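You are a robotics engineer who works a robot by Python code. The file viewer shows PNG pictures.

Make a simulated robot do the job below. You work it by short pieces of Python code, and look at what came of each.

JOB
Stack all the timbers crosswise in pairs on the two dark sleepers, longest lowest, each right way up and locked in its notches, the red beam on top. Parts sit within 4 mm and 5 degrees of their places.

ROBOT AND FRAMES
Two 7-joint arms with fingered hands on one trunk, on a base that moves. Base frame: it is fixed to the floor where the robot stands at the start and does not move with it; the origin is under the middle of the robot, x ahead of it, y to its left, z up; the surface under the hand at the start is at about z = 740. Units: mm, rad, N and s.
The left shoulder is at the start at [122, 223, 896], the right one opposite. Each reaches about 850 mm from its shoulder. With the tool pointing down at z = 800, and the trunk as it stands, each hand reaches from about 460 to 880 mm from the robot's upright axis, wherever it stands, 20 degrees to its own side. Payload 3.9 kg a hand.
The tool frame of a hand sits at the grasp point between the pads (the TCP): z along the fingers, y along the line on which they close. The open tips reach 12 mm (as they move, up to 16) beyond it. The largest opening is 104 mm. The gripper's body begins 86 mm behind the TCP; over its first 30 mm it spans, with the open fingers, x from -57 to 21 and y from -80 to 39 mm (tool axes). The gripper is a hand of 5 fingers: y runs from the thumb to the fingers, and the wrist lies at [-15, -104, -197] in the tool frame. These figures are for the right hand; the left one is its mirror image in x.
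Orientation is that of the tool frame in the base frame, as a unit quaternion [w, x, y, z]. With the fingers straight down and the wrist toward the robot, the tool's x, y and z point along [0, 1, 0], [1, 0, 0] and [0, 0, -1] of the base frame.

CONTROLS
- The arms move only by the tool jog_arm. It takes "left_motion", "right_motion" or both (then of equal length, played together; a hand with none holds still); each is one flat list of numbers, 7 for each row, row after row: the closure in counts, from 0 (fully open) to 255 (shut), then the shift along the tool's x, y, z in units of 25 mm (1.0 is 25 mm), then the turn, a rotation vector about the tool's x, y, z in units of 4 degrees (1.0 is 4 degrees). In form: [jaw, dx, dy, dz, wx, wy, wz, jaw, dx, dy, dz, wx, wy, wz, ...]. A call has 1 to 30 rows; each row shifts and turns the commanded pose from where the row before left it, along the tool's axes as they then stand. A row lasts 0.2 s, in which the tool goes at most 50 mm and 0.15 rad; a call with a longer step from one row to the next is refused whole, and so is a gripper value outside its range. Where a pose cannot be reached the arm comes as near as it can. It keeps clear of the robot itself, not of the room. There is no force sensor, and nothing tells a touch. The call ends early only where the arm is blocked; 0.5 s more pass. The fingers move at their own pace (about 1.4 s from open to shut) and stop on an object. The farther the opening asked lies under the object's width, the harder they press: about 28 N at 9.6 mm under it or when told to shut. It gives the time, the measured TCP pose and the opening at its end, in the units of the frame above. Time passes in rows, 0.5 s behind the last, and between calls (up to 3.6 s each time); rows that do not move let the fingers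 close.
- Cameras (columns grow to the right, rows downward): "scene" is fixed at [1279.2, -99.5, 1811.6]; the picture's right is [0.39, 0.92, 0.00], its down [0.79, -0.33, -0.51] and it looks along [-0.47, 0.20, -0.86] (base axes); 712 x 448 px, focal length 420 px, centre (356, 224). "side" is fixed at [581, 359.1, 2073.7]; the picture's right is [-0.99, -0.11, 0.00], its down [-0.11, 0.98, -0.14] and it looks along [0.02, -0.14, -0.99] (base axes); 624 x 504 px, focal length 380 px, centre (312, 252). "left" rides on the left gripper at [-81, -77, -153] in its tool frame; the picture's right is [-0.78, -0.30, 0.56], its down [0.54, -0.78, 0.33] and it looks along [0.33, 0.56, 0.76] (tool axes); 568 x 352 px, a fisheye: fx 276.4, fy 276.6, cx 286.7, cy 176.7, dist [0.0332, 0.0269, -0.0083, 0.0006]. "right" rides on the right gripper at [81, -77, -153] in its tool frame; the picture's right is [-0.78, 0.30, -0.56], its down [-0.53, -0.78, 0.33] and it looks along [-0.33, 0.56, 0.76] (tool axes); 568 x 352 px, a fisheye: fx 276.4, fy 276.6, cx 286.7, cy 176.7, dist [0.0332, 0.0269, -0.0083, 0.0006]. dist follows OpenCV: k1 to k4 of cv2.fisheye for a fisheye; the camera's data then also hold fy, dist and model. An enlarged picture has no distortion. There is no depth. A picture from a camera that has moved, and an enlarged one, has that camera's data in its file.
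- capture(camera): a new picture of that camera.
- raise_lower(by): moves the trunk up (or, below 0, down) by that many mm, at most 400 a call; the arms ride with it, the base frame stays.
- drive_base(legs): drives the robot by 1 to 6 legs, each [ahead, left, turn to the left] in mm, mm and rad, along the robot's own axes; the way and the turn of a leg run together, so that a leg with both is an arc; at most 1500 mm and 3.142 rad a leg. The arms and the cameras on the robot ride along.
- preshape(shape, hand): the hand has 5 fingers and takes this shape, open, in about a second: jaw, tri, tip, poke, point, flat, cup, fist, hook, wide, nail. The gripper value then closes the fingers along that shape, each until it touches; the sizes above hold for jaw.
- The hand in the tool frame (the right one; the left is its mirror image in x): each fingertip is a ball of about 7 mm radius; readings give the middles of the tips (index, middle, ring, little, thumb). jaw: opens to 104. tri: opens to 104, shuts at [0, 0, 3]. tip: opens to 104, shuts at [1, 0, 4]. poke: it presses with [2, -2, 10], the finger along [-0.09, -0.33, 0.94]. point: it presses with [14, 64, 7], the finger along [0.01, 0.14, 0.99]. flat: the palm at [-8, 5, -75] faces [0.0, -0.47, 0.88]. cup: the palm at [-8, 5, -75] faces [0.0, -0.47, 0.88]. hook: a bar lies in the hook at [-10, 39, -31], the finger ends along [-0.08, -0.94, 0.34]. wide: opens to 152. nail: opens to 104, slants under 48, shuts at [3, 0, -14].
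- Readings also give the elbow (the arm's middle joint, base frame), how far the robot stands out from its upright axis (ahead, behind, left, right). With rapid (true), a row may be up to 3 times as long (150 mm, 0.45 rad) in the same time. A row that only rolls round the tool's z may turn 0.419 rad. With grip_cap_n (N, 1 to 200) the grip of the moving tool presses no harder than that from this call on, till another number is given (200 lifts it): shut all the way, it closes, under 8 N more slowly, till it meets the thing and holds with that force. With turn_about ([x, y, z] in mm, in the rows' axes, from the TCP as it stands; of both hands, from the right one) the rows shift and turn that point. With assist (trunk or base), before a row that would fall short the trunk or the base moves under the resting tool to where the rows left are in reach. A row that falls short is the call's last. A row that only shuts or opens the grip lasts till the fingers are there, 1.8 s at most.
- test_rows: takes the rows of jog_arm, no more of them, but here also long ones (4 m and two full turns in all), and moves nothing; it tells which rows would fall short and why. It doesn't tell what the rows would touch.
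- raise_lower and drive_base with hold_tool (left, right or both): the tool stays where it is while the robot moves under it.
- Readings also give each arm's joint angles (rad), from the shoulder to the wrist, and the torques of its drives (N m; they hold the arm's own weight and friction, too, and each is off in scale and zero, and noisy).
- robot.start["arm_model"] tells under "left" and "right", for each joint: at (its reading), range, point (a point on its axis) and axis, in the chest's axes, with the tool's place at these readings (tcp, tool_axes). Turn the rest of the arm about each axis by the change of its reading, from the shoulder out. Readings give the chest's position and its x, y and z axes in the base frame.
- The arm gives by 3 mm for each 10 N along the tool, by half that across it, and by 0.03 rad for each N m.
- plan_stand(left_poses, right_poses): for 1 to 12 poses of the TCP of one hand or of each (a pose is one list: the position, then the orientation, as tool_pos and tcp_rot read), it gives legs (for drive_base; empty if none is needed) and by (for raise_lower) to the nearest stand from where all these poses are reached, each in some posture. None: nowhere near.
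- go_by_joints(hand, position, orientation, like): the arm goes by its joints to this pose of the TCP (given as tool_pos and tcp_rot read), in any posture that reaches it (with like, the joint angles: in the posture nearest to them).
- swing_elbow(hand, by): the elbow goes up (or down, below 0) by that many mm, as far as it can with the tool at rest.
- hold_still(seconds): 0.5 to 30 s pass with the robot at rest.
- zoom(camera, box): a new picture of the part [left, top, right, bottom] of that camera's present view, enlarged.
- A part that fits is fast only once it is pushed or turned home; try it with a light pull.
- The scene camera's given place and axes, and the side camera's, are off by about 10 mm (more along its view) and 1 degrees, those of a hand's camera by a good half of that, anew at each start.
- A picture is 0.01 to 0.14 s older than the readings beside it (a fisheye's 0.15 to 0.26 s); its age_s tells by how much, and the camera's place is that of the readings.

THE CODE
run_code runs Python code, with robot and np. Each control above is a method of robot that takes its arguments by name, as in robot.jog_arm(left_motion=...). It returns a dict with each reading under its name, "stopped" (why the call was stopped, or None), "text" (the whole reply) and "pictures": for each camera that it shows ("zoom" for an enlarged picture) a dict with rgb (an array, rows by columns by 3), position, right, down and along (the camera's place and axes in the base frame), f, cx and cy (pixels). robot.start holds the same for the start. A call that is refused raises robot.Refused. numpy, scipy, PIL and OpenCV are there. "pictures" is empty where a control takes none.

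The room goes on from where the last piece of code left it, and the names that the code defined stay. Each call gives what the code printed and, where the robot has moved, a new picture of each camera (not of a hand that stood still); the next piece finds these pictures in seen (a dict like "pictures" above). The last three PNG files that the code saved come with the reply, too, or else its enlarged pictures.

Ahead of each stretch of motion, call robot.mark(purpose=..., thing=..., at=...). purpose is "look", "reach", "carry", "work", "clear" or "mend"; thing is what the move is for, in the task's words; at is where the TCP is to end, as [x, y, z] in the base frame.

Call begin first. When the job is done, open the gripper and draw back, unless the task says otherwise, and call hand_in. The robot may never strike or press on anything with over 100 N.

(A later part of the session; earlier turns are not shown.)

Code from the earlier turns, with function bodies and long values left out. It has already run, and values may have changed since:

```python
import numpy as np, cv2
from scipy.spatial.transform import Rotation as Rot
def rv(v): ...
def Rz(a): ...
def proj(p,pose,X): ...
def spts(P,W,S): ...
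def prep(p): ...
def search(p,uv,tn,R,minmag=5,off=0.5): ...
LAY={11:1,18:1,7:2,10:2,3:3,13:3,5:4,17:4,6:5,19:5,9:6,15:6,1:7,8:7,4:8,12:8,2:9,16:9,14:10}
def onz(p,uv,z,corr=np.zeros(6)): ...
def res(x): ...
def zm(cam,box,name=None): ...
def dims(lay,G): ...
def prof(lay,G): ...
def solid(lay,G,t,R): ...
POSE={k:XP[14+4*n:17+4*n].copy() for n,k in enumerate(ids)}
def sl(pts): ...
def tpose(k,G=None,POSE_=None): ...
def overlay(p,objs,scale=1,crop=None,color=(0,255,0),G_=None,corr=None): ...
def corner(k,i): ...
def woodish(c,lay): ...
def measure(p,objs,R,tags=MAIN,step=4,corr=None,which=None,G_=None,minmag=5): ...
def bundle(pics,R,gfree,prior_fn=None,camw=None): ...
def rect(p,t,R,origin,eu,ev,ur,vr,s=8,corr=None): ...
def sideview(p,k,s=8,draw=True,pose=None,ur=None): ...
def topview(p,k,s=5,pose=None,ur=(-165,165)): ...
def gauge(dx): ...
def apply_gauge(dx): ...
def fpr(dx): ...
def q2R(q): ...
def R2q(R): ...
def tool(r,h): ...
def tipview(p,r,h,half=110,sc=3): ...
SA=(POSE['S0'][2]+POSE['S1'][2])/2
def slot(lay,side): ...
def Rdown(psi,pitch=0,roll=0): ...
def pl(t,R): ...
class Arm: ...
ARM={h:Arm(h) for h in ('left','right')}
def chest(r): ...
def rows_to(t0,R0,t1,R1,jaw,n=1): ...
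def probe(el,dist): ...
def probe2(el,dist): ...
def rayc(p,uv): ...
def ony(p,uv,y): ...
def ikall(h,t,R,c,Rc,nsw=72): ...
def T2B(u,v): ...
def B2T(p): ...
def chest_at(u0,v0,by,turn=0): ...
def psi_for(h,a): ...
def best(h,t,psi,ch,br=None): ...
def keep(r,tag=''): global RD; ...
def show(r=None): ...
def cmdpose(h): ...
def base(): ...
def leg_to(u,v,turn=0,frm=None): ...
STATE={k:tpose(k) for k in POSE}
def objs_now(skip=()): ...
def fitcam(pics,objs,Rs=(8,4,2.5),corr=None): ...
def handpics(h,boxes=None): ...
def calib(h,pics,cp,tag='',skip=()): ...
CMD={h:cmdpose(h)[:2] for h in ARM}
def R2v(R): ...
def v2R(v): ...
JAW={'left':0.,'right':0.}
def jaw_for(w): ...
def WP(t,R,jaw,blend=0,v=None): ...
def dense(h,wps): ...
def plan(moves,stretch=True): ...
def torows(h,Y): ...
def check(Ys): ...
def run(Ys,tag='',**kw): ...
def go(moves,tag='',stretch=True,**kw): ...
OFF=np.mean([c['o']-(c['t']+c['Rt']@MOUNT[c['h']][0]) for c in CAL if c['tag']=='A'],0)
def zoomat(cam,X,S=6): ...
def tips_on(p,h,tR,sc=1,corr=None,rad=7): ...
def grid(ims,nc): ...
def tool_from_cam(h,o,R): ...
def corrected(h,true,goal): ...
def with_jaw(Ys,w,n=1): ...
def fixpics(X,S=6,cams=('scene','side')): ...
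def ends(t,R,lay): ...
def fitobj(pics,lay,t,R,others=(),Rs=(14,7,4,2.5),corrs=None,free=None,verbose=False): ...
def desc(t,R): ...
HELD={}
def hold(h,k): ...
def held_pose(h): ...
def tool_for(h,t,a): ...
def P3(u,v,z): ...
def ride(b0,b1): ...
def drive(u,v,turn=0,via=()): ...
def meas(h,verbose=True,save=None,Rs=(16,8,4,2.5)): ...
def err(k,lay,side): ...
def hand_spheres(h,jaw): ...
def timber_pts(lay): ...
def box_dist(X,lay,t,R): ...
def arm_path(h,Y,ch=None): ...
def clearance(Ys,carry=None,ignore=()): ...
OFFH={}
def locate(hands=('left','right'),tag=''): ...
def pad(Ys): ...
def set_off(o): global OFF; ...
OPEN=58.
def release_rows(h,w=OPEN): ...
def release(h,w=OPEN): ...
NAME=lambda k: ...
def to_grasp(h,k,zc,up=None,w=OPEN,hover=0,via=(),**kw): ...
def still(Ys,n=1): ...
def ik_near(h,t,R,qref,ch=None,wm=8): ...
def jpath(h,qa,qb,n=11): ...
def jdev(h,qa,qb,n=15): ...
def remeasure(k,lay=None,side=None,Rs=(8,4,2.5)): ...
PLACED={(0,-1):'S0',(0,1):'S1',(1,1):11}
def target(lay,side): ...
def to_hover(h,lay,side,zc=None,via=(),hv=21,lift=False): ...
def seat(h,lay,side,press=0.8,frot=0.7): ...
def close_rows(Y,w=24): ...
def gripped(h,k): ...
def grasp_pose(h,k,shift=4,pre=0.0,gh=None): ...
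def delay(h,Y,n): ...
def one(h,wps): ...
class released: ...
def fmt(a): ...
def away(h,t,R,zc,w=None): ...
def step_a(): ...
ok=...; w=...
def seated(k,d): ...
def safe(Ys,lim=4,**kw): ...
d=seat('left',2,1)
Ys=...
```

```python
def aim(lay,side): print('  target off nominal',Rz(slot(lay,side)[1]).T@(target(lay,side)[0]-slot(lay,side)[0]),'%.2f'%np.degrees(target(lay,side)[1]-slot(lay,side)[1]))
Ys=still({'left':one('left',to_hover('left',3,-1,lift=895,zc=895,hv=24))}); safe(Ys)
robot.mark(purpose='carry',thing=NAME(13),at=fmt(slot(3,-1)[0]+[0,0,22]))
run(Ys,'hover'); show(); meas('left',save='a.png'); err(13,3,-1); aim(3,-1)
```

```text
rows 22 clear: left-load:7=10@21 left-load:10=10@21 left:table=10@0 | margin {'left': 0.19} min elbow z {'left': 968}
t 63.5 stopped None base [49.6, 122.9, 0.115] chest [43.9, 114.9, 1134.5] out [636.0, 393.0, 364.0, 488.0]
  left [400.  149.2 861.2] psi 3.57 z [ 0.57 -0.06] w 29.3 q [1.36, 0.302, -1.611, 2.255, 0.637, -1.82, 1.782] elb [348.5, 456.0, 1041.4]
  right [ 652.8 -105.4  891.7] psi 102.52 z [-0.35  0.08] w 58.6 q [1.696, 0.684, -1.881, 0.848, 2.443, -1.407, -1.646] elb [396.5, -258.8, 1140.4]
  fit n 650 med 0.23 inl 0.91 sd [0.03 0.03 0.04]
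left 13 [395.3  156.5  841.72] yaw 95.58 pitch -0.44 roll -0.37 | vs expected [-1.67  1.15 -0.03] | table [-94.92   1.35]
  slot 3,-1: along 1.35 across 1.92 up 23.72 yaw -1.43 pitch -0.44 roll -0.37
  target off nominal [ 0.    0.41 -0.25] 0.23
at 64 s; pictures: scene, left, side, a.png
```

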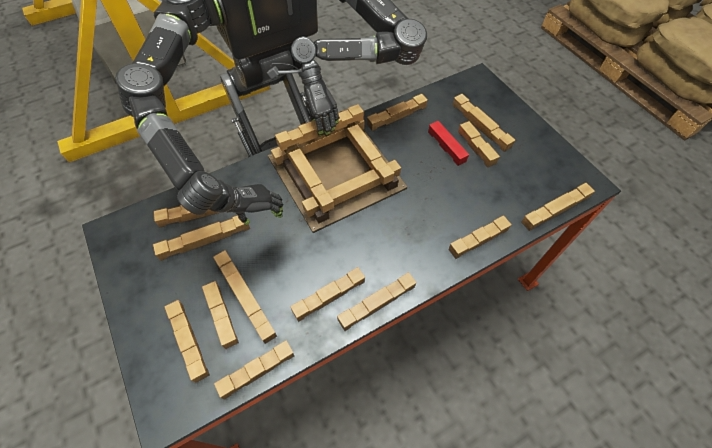

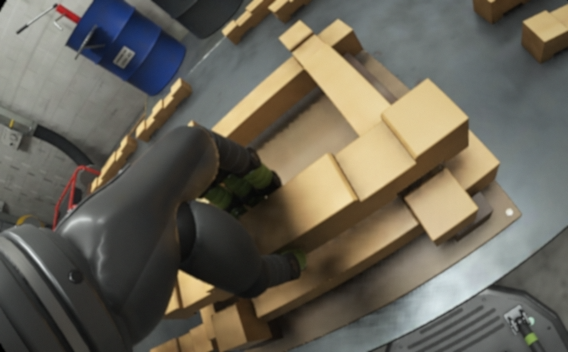

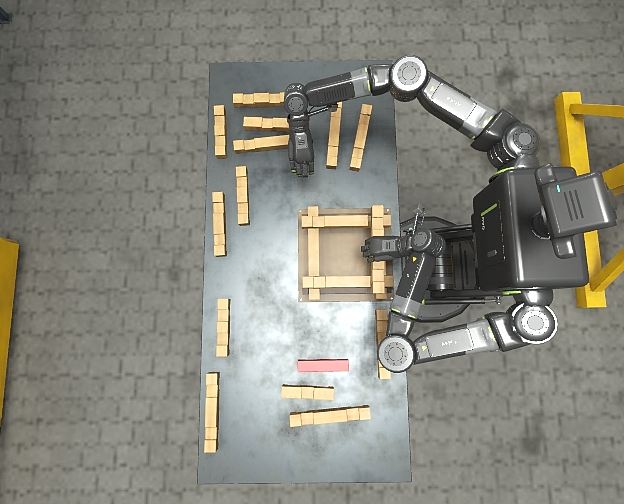

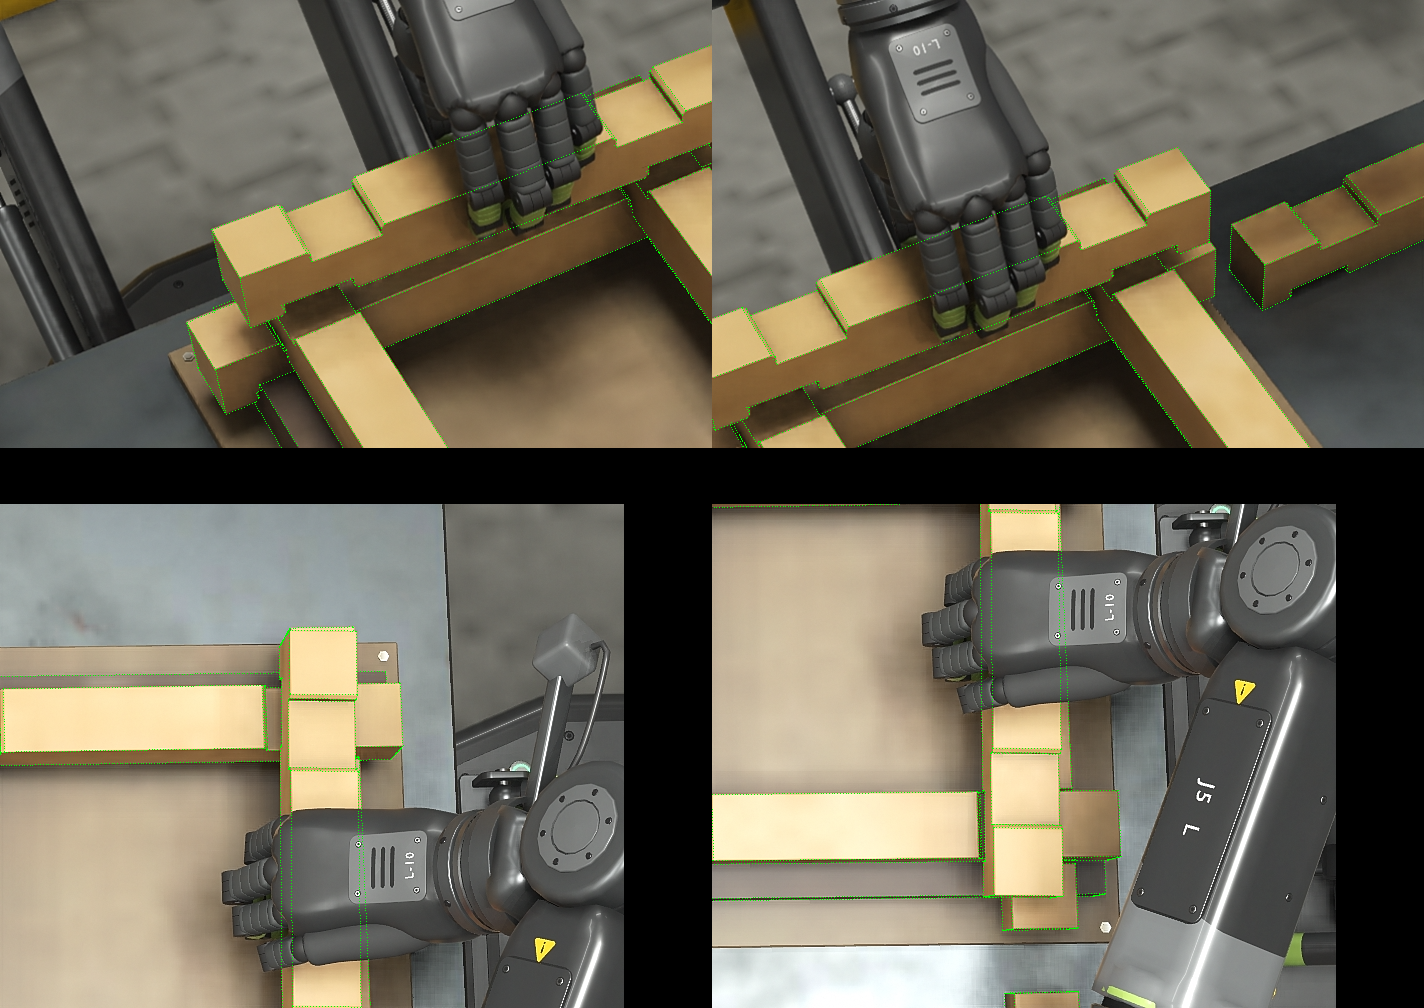

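```python
def seat(h,lay,side,press=0.8,frot=0.9):
    k=HELD[h][0]; ts,a=target(lay,side); up=STATE[k][0][2]-ts[2]
    t,R=tool_for(h,ts,a); j=JAW[h]; R=rv(frot*Rot.from_matrix(R@CMD[h][1].T).as_rotvec())@CMD[h][1]
    t=ts-OFF-R@HELD[h][1]
    go({h:[WP(t+[0,0,min(up,max(18,up-5))],R,j,2,v=8),WP(t+[0,0,-press],R,j,v=7)]},'seat')
    r=meas(h,Rs=(8,4,2.5)); d,dy=err(k,lay,side); PLACED[(lay,side)]=k; return d
d=seat('left',3,-1); print(seated(13,d)); show()
for st in((-330,-200),(-320,-150),(-300,-120),(-280,-80)):
    ch=chest_at(*st,200); q=POSE[3]; print(st,best('right',[q[0],q[1],762],psi_for('right',q[2]),ch))
```

```text
rows 5
  fit n 668 med 0.26 inl 0.90 sd [0.03 0.04 0.05]
left 13 [397.09 155.83 818.14] yaw 97.45 pitch 0.02 roll 0.59 | vs expected [0.12 0.48 1.19] | table [-93.23   0.46]
  slot 3,-1: along 0.46 across 0.23 up 0.14 yaw 0.44 pitch 0.02 roll 0.59
True
t 64.9 stopped None base [49.6, 122.9, 0.115] chest [43.4, 114.7, 1134.6] out [636.0, 393.0, 362.0, 488.0]
  left [402.2 150.7 838.2] psi 5.35 z [-0.17  0.15] w 28.5 q [1.316, 0.297, -1.648, 2.21, 0.588, -1.803, 1.796] elb [343.6, 455.6, 1025.8]
  right [ 652.4 -105.6  891.7] psi 102.52 z [-0.24  0.09] w 58.6 q [1.696, 0.682, -1.881, 0.846, 2.443, -1.407, -1.646] elb [396.5, -258.8, 1140.4]
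(-330, -200) m=0.63 q=[ 1.44  0.46 -1.86  0.67 -0.69  1.22  1.41] elb=[  -2. -550. 1066.]
(-320, -150) m=0.63 q=[ 1.46  0.54 -1.92  0.66 -0.63  1.25  1.33] elb=[  -2. -524. 1072.]
(-300, -120) m=0.74 q=[ 1.41  0.66 -1.76  0.78 -0.79  1.27  1.36] elb=[  -4. -528. 1065.]
(-280, -80) m=0.73 q=[ 1.43  0.76 -1.81  0.83 -0.75  1.28  1.3 ] elb=[  -2. -513. 1072.]
at 65 s; pictures: scene, left, side, 562_zoom.png, 563_zoom.png, 564_zoom.png
```

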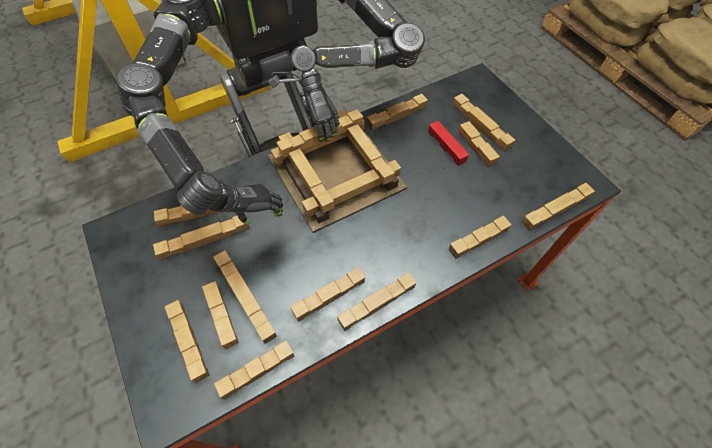

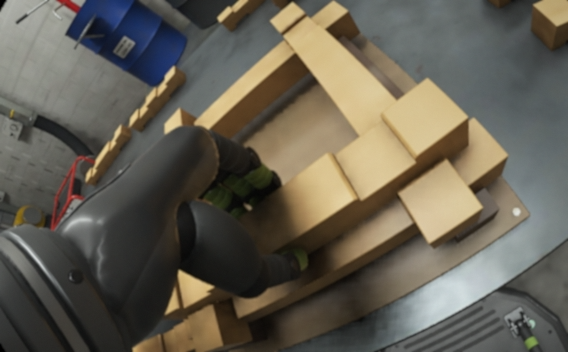

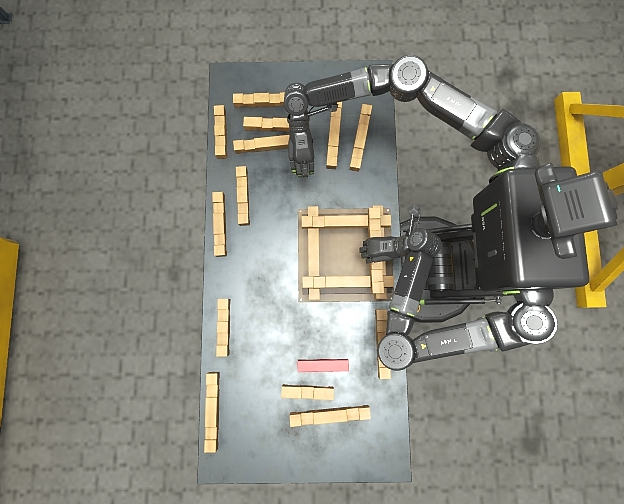

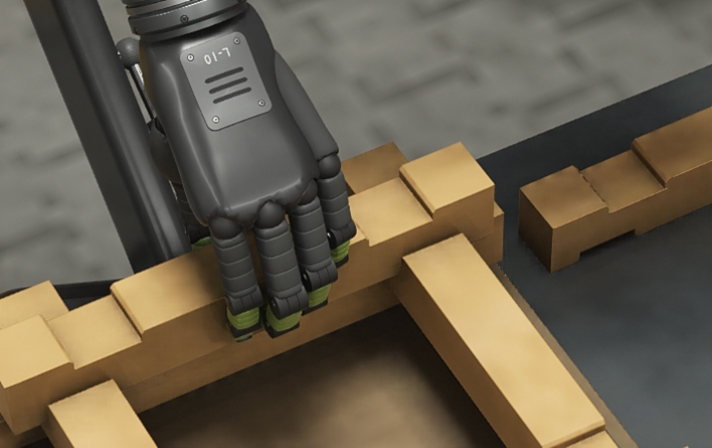

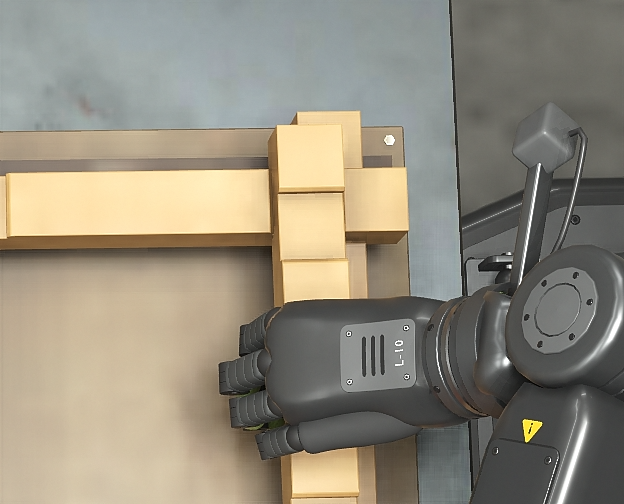

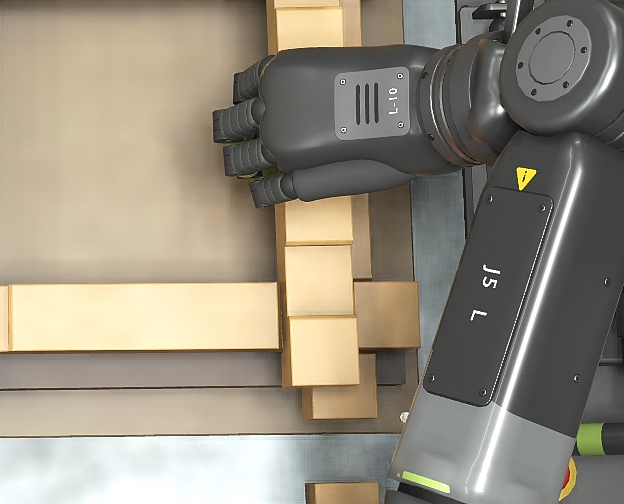

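```python
def rel(k_or_uv,stand):
    """where a point that is to lie at k_or_uv from the stand lies now, riding with the robot"""
    uv=B2T(STATE[k_or_uv][0]) if not isinstance(k_or_uv,tuple) else np.array(k_or_uv,float)
    return uv-np.array(stand)+B2T(base())
def drive_clear(u,v):
    d=np.r_[T2B(u,v)-base()[:2],0]; worst={}
    for h in ARM:
        t,R=CMD[h]; S=hand_spheres(h,JAW[h]); S=np.c_[S[:,:3]@R.T+t+OFF,S[:,3]]; S=np.vstack([S,np.r_[RD[h+'_elbow'],62]])
        if h in HELD:
            tp,Rp=held_pose(h); Tp=timber_pts(LAY[HELD[h][0]]); S=np.vstack([S,np.c_[Tp[:,:3]@Rp.T+tp,Tp[:,3]]])
        for f in np.linspace(0,1,30):
            for k,(to,Ro) in STATE.items():
                if k in [x[0] for x in HELD.values()]: continue
                worst[h]=min(worst.get(h,(1e9,)),((box_dist(S[:,:3]+f*d,LAY[k],to,Ro)-S[:,3]).min(),str(k)))
    print('drive clearance',worst); assert min(x[0] for x in worst.values())>18
QS=(-430,110)
def step_b(): return {'left':one('left',away('left',P3(*rel(17,QS),905),grasp_pose('left',17)[1],905))}
with released('left'): safe(step_b())
release('left'); run(step_b(),'away'); remeasure(13,side=-1)
st=B2T(base())+B2T(STATE[3][0])-B2T(CMD['right'][0]+OFF); print(st); drive_clear(*st)
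robot.mark(purpose='reach',thing=NAME(3),at=fmt(grasp_pose('right',3)[0]))
drive(*st); show(); locate(['right'],'R1')
```

```text
rows 16 clear: left:13=7@0 left:18=17@0 | margin {'left': 0.15} min elbow z {'left': 1037}
13 moved [ 0.05 -0.02  0.24] 0.19 deg n 885 inl 0.92
  slot 3,-1: along 0.43 across 0.18 up 0.38 yaw 0.42 pitch 0.05 roll 0.78
[-315.74 -111.43]
drive clearance {'left': (np.float64(119.10000000000002), '14'), 'right': (np.float64(104.10000000000002), '3')}
base [-315.   -119.28] -0.13823759141672687
t 72.2 stopped None base [191.6, 9.9, 0.12] chest [182.0, 9.8, 1137.3] out [636.0, 392.0, 594.0, 485.0]
  left [627.2 500.2 903.8] psi -78.18 z [-0.1  -0.13] w 58.1 q [1.459, 1.098, -1.379, 1.061, 2.129, -1.534, -1.546] elb [322.3, 534.7, 1107.9]
  right [ 792.2 -211.5  891.5] psi 102.40 z [-0.34 -0.04] w 58.6 q [1.688, 0.681, -1.881, 0.84, 2.445, -1.405, -1.653] elb [533.1, -366.7, 1140.2]
right n 506 e 0.17 true-cmd [0.7  3.1  0.69] [0.05 0.18 0.03] true-reading [0.17 2.41 0.2 ]
at 72 s; pictures: scene, right, left, side, 586_zoom.png, 587_zoom.png, 588_zoom.png
```

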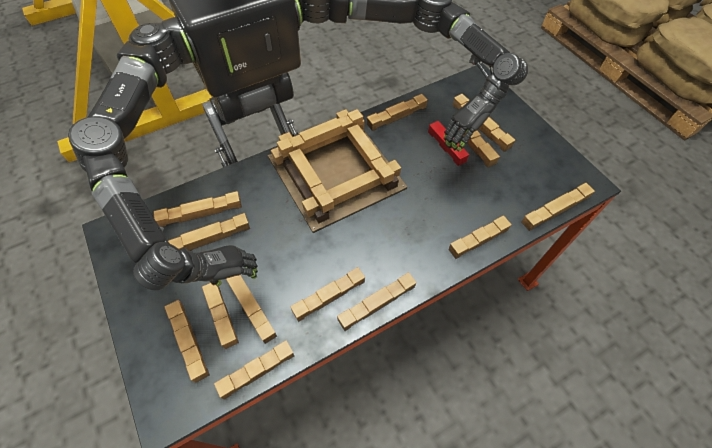

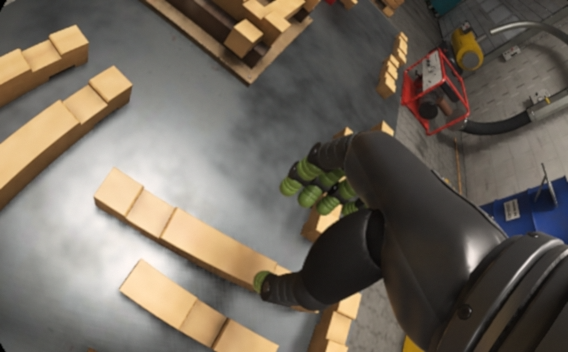

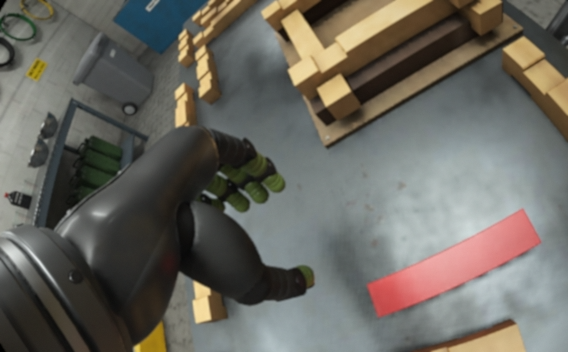

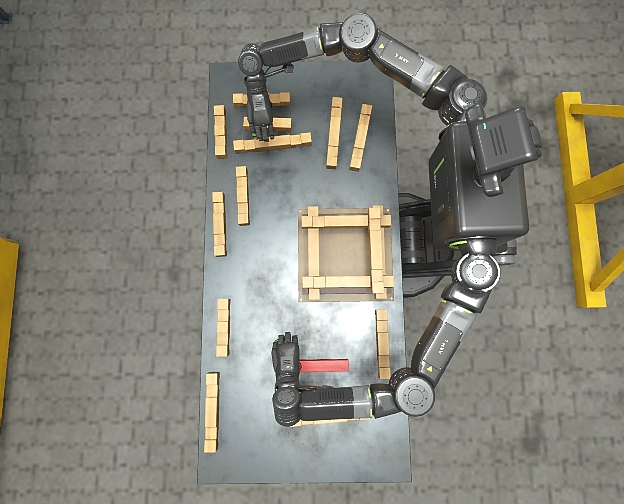

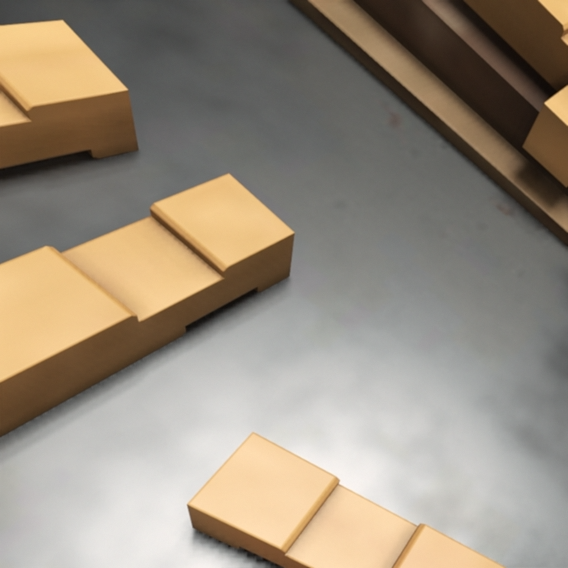

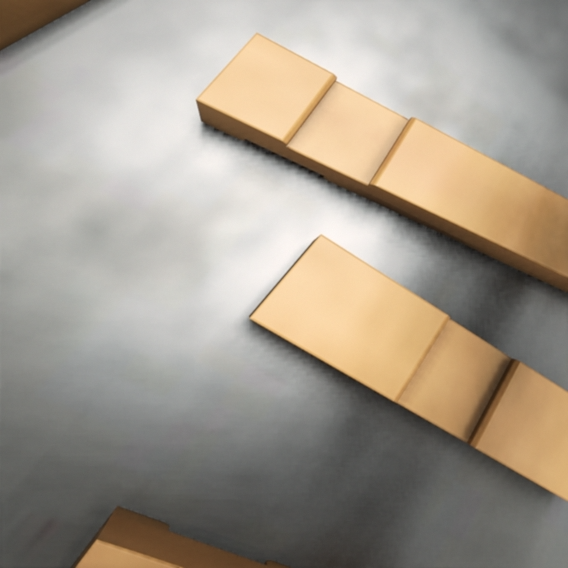

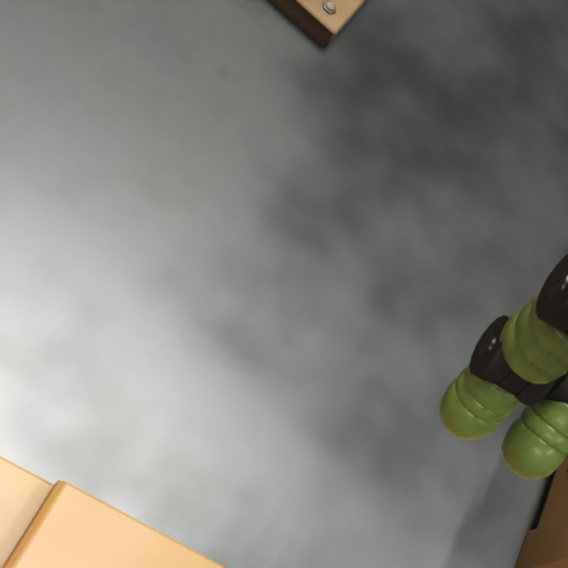

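```python
def down_grip(pairs,w=OPEN,**kw):
    Ys={}
    for h,k in pairs:
        t,R=grasp_pose(h,k,**kw); t=t-OFFH[h]-[0,0,0.5]; j=jaw_for(w)
        Ys[h]=[WP(t+[0,0,55],R,j,25),WP(t,R,j,v=22)]
    Ys=plan(Ys); safe(Ys,lim=2)
    robot.mark(purpose='reach',thing=' and '.join(NAME(k) for h,k in pairs),at=fmt(t))
    run({h:close_rows(Y) for h,Y in Ys.items()},'grip')
    for h,k in pairs: gripped(h,k)
set_off(OFFH['right']); down_grip([('right',3)],w=56); show()
```

```text
rows 7 clear: right:3=7@5 right:2=9@7 right:table=10@7 | margin {'right': 0.4} min elbow z {'right': 1064}
  fit n 447 med 0.07 inl 0.98 sd [0.03 0.03 0.06]
right 3 [ 792.18 -211.95  740.03] yaw 9.30 pitch -0.08 roll -0.02 moved [-0.05 -1.65  0.03] -3.39 deg in tool [-3.59 -2.6  21.47] w 28.2
t 76.0 stopped None base [191.5, 9.9, 0.12] chest [182.3, 10.1, 1136.8] out [638.0, 392.0, 594.0, 455.0]
  left [627.4 500.5 903.6] psi -78.18 z [-0.1  -0.13] w 58.1 q [1.461, 1.098, -1.377, 1.059, 2.129, -1.536, -1.545] elb [324.7, 534.9, 1108.2]
  right [ 787.5 -211.9  761.9] psi 102.40 z [-0.34 -0.04] w 28.2 q [1.422, 0.579, -1.84, 0.63, 2.454, -1.311, -1.85] elb [541.2, -339.1, 1066.1]
at 76 s; pictures: scene, right, side, 593_zoom.png, 594_zoom.png, 595_zoom.png
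```

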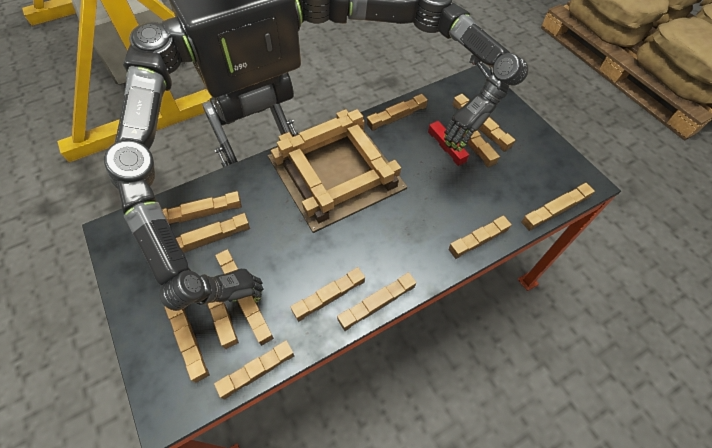

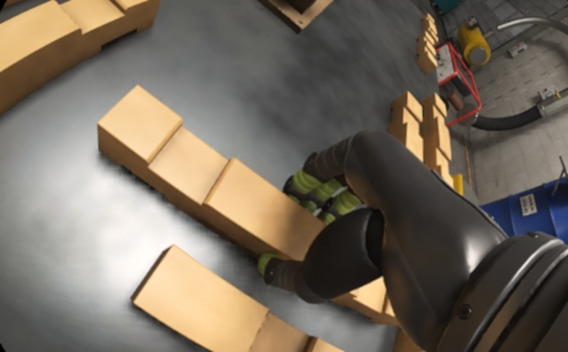

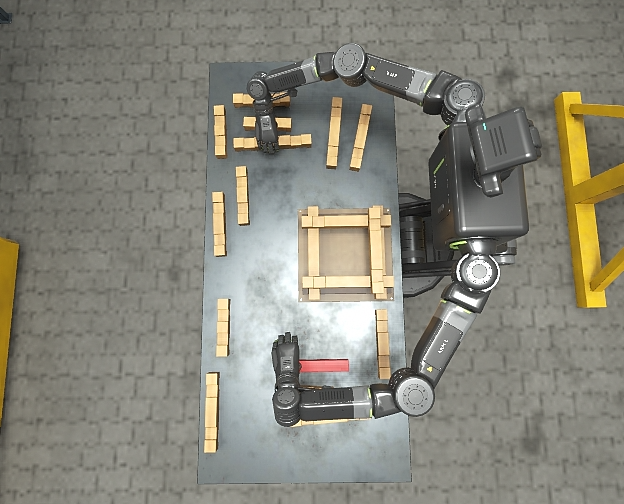

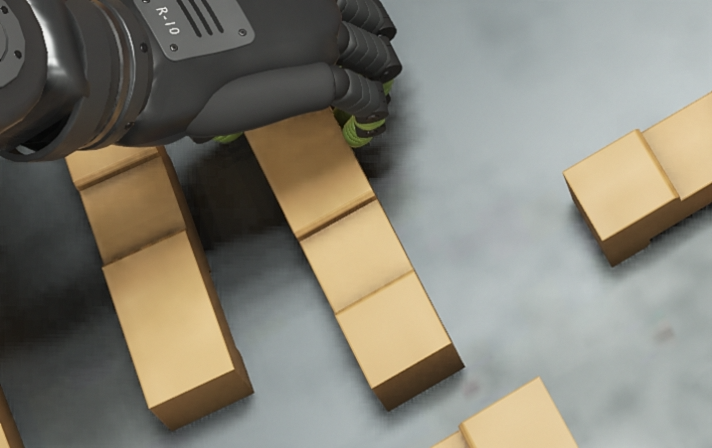

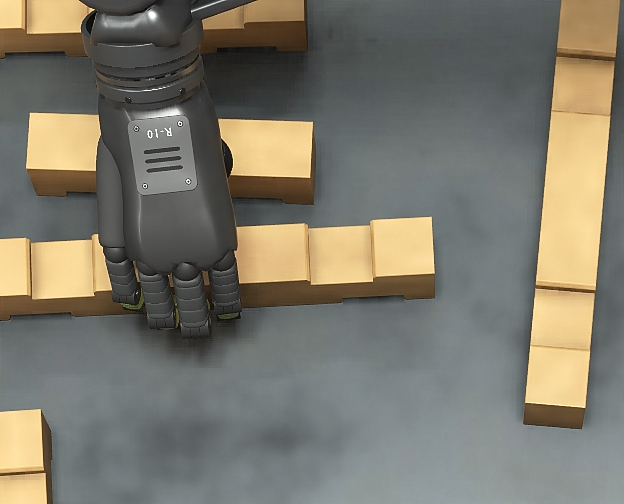

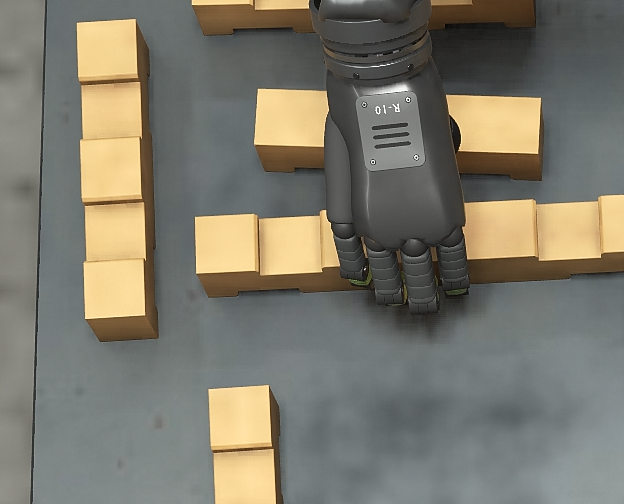

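```python
def to_carry(h,uv,zb,a,lift=None):
    """lift the held timber and take it to uv (table frame) with its bottom at zb"""
    t,R=tool_for(h,P3(*uv,zb),a); t0,R0=CMD[h]; j=JAW[h]
    return [WP(np.r_[t0[:2],lift or min(t[2],t0[2]+100)],R0,j,35,v=28),WP(t,R,j,v=38)]
def slot_uv(lay,side): return tuple(B2T(slot(lay,side)[0]))
Ys=plan({'right':to_carry('right',rel(slot_uv(3,1),QS),868,slot(3,1)[1])}); safe(Ys)
robot.mark(purpose='carry',thing=NAME(3),at=fmt(slot(3,1)[0]+[0,0,22]))
run(Ys,'lift'); drive_clear(*QS); drive(*QS); show()
locate(['left'],'Q'); set_off(OFFH['left']); meas('right',save='a.png'); err(3,3,1); aim(3,1)
```

```text
rows 20 clear: right:table=10@0 right:2=15@0 | margin {'right': 0.32} min elbow z {'right': 1064}
drive clearance {'left': (np.float64(117.5482714391826), '14'), 'right': (np.float64(36.02442766920325), '7')}
base [-431.09  110.71] -0.02364603239056212
t 82.7 stopped None base [48.3, 224.0, 0.122] chest [41.5, 228.6, 1135.2] out [585.0, 394.0, 596.0, 458.0]
  left [484.  718.5 902.9] psi -78.18 z [-0.09 -0.24] w 58.1 q [1.468, 1.103, -1.375, 1.066, 2.129, -1.539, -1.539] elb [182.1, 752.5, 1105.0]
  right [582.7 185.3 888.5] psi 10.55 z [-0.06 -0.25] w 27.9 q [1.929, 0.572, -2.077, 1.883, 0.991, -1.011, 1.499] elb [399.2, -119.3, 1201.0]
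left n 674 e 0.19 true-cmd [-3.66 -1.93  0.19] [-0.01  0.2  -0.1 ] true-reading [-3.62 -3.31  1.72]
  fit n 464 med 0.17 inl 0.94 sd [0.04 0.03 0.06]
right 3 [579.43 178.14 867.04] yaw -81.74 pitch 0.93 roll -0.15 | vs expected [-3.06 -4.68 -0.86] | table [90.47  0.34]
  slot 3,1: along 0.34 across 2.53 up 49.04 yaw 1.24 pitch -0.93 roll 0.15
  target off nominal [-0.    0.41 -0.25] 0.23
at 83 s; pictures: scene, right, left, side, a.png
```

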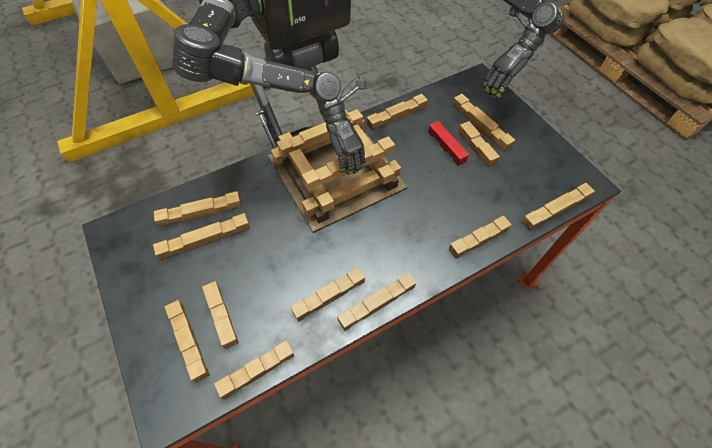

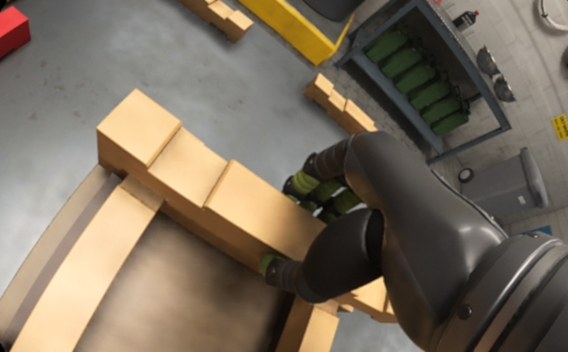

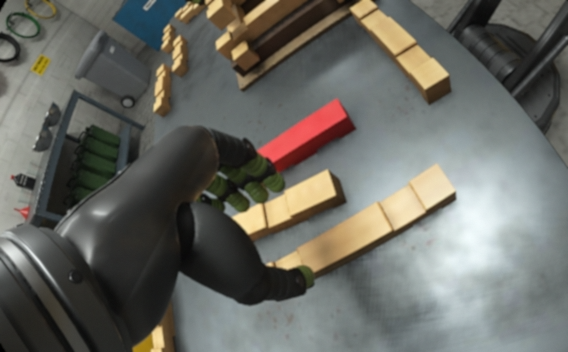

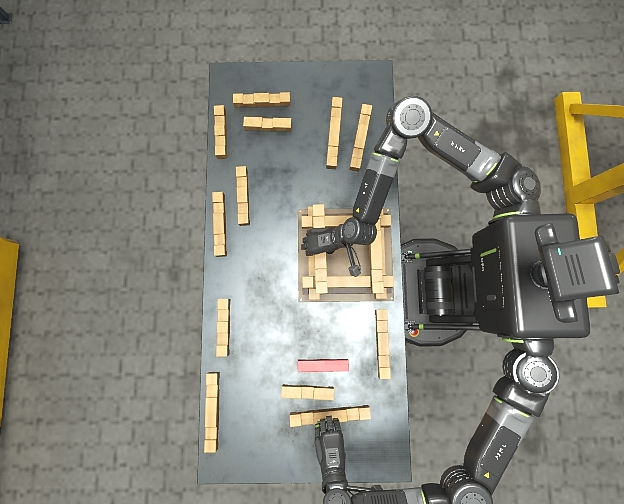

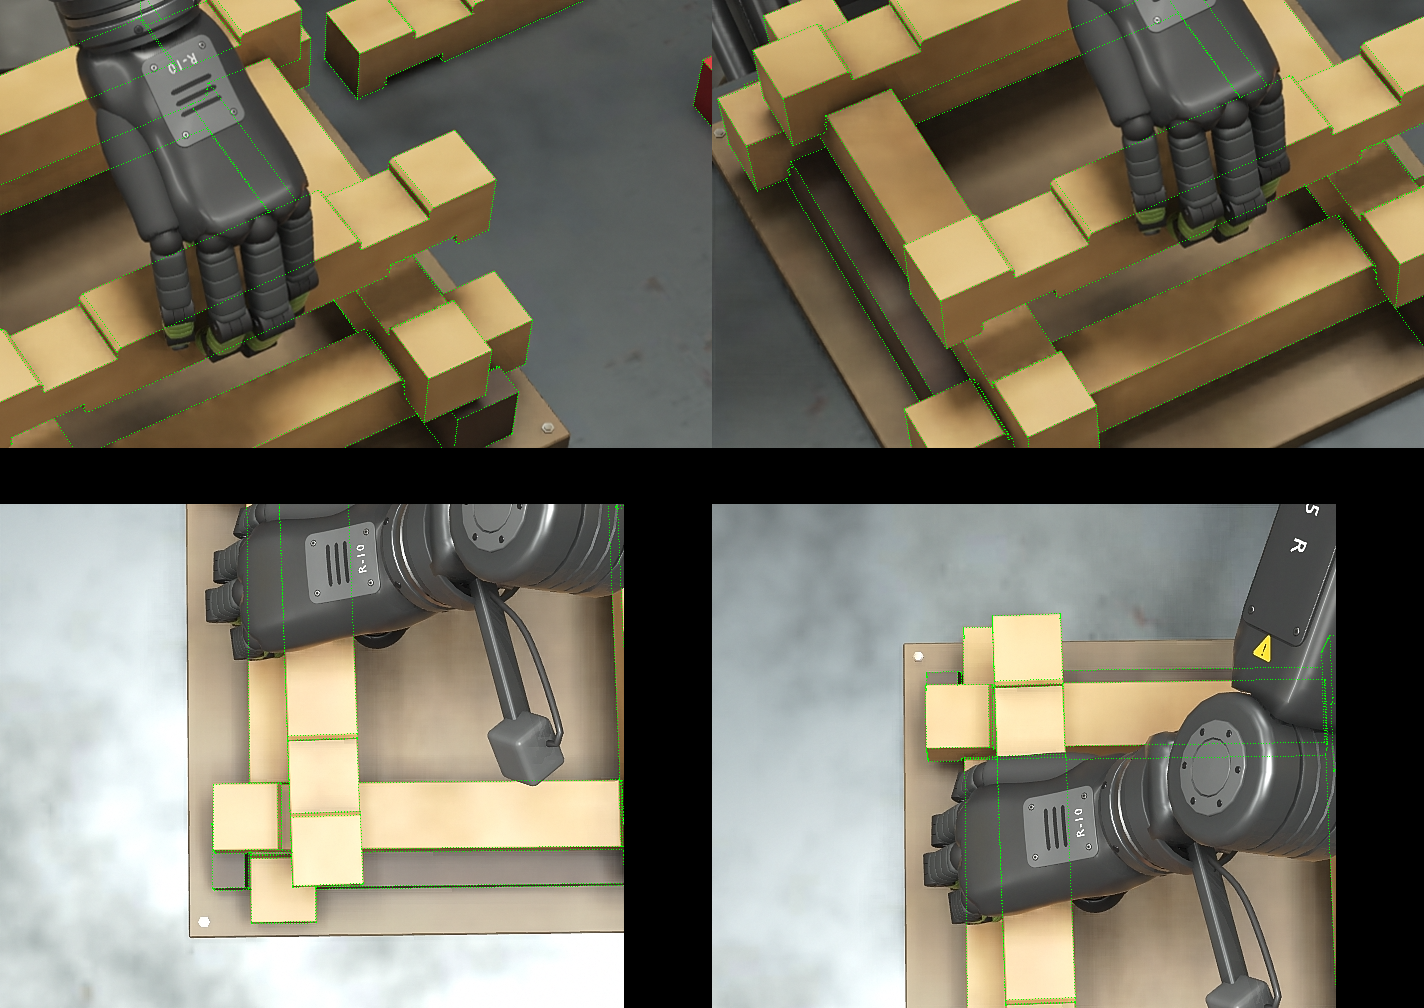

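```python
def down_wps(h,k,w=OPEN,**kw):
    t,R=grasp_pose(h,k,**kw); t=t-OFFH[h]-[0,0,0.5]; j=jaw_for(w); return [WP(t+[0,0,55],R,j,25),WP(t,R,j,v=22)]
def low_hover(h,lay,side,hv=21):
    ts,a=target(lay,side); t,R=tool_for(h,ts+[0,0,hv],a); return [WP(t,R,JAW[h],v=14)]
Ys=plan({'left':down_wps('left',17,55),'right':low_hover('right',3,1)}); safe(Ys,lim=2)
Ys['left']=close_rows(Ys['left']); run(pad(Ys),'hover'); gripped('left',17); meas('right'); d,dy=err(3,3,1)
assert abs(d[0])<3 and abs(d[1])<3
d=seat('right',3,1); print(seated(3,d)); show()
```

```text
rows 7 clear: left:16=2@6 right-load:7=7@7 left:17=7@5 right-load:10=7@7 left:table=10@7 | margin {'left': 0.47, 'right': 0.46} min elbow z {'left': 1040, 'right': 1187}
  fit n 760 med 0.23 inl 0.94 sd [0.03 0.03 0.04]
left 17 [485.67 710.02 740.17] yaw 15.65 pitch -0.07 roll 0.62 moved [-1.49  3.68  0.17] 3.91 deg in tool [ 3.29 -4.9  21.33] w 30.0
  fit n 476 med 0.17 inl 0.95 sd [0.04 0.03 0.05]
right 3 [581.31 177.36 838.05] yaw -82.57 pitch -0.04 roll -0.06 | vs expected [-0.27 -0.71 -0.7 ] | table [92.24 -0.67]
  slot 3,1: along -0.67 across 0.76 up 20.05 yaw 0.42 pitch 0.04 roll 0.06
rows 4
  fit n 479 med 0.15 inl 0.94 sd [0.04 0.04 0.05]
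right 3 [581.07 177.95 818.03] yaw -82.61 pitch -0.04 roll -0.31 | vs expected [-0.51 -0.11  1.08] | table [92.07 -0.05]
  slot 3,1: along -0.05 across 0.93 up 0.03 yaw 0.37 pitch 0.04 roll 0.31
True
t 87.9 stopped None base [48.3, 223.9, 0.122] chest [41.0, 227.7, 1134.9] out [587.0, 393.0, 588.0, 455.0]
  left [486.7 707.3 761.5] psi -78.18 z [-0.09 -0.24] w 28.9 q [1.203, 0.981, -1.395, 0.908, 2.166, -1.33, -1.752] elb [201.2, 731.9, 1053.1]
  right [584.  186.  839.7] psi 9.49 z [0.27 0.67] w 28.1 q [1.806, 0.56, -2.089, 1.848, 0.848, -0.986, 1.588] elb [405.9, -115.9, 1168.8]
at 88 s; pictures: scene, right, left, side, 634_zoom.png, 635_zoom.png, 636_zoom.png
```

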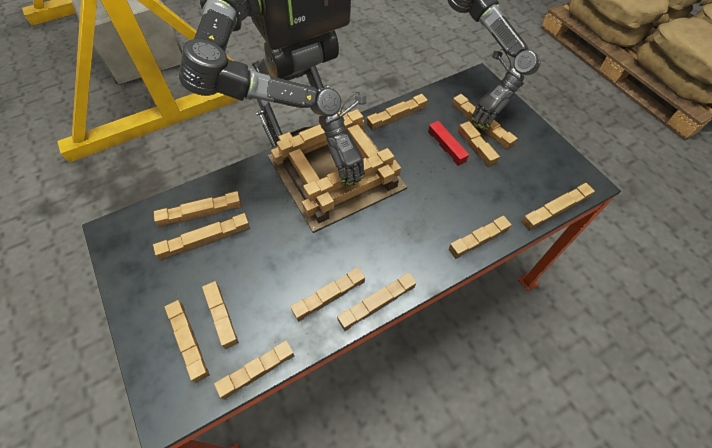

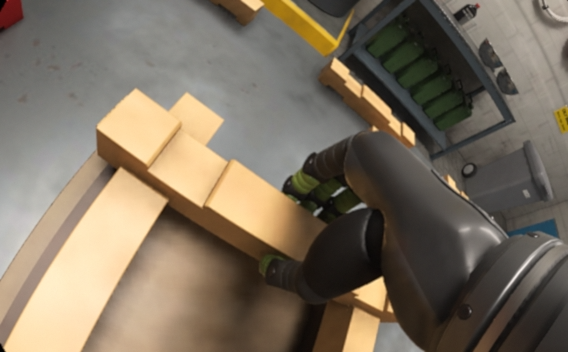

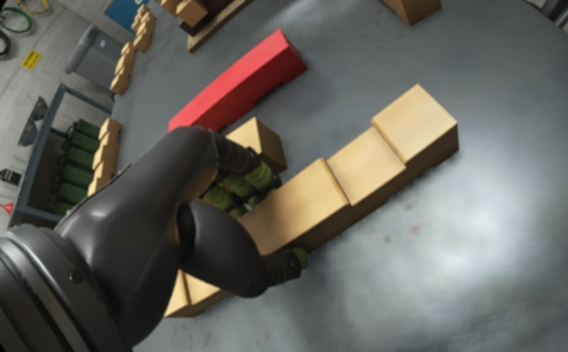

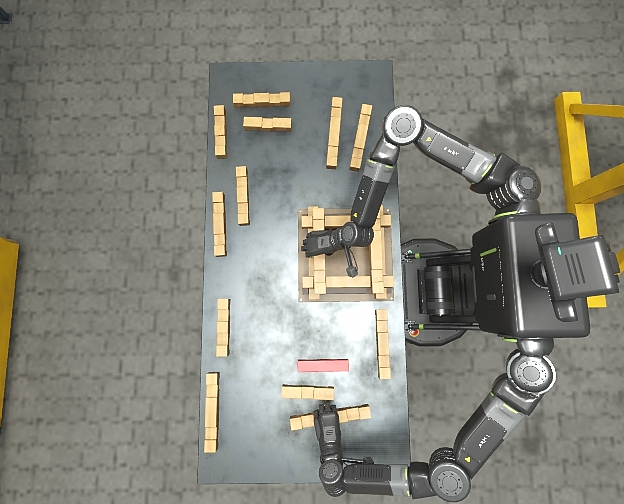

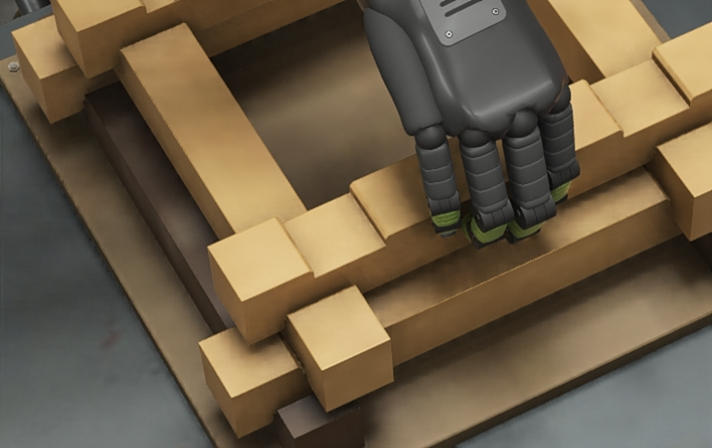

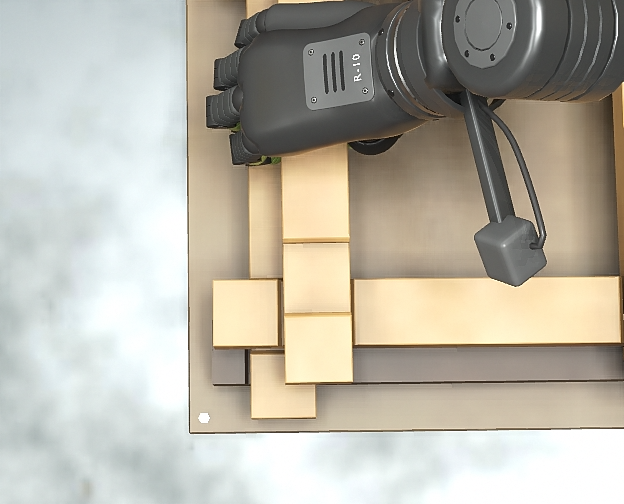

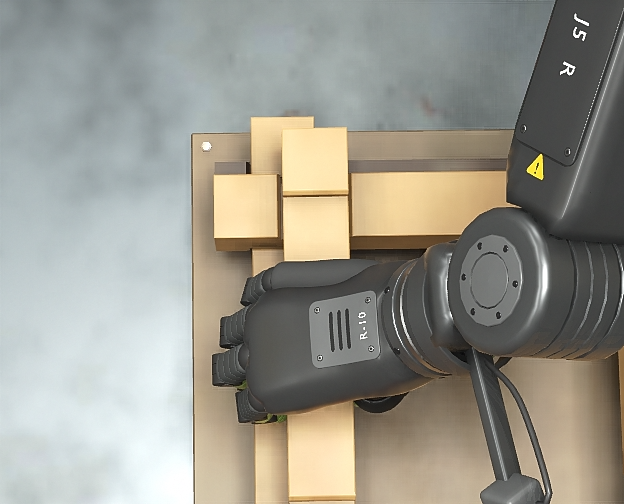

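```python
remeasure(16)
def step_c():
    YR=one('right',to_grasp('right',5,915)); YL=one('left',to_hover('left',4,1,lift=912,zc=915,hv=24))
    return pad({'left':delay('left',YL,max(0,len(YR)-len(YL))),'right':YR})
with released('right'): safe(step_c())
release('right'); Ys=step_c(); Ys['right']=close_rows(Ys['right'])
robot.mark(purpose='carry',thing=NAME(17),at=fmt(slot(4,1)[0]+[0,0,22]))
run(pad(Ys),'hover'); show(); gripped('right',5); remeasure(3,side=1); meas('left',save='a.png'); err(17,4,1); aim(4,1)
```

```text
16 moved [-0.04 -0.1   0.14] 0.40 deg n 356 inl 0.95
rows 20 clear: right:3=8@0 right:5=8@19 left-load:13=9@20 left-load:3=10@20 left:table=10@0 left:16=10@0 right:table=10@20 right:11=19@0 | margin {'left': 0.52, 'right': 0.25} min elbow z {'left': 1009, 'right': 1090}
t 95.8 stopped None base [48.3, 223.9, 0.122] chest [41.9, 224.4, 1133.7] out [523.0, 394.0, 414.0, 620.0]
  left [481.8 248.3 884.3] psi -86.68 z [ 0.02 -0.57] w 29.9 q [1.496, 0.469, -1.527, 1.691, 1.737, -0.97, -0.51] elb [334.2, 616.7, 1086.3]
  right [ 576.2 -269.2  760.6] psi 1.30 z [-0.32 -0.  ] w 28.5 q [1.648, 1.405, -2.142, 1.449, 1.443, -0.374, 0.29] elb [215.4, -298.3, 1121.1]
  fit n 446 med 0.12 inl 0.96 sd [0.04 0.03 0.05]
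right 5 [ 573.36 -271.36  740.65] yaw 88.01 pitch 0.06 roll 0.11 moved [-0.07  2.14  0.65] -3.08 deg in tool [-1.85 -1.03 21.35] w 28.5
3 moved [0.   0.05 0.08] 0.08 deg n 565 inl 0.99
  slot 3,1: along -0.00 across 0.92 up 0.11 yaw 0.37 pitch 0.11 roll 0.26
  fit n 441 med 0.25 inl 0.94 sd [0.05 0.02 0.06]
left 17 [482.3  250.3  863.72] yaw 6.77 pitch -0.34 roll -0.85 | vs expected [ 3.4   0.24 -0.03] | table [ 2.88 83.82]
  slot 4,1: along 2.88 across -0.18 up 23.72 yaw -0.24 pitch -0.34 roll -0.85
  target off nominal [-0.53  0.   -0.25] -0.00
at 96 s; pictures: scene, right, left, side, a.png
```

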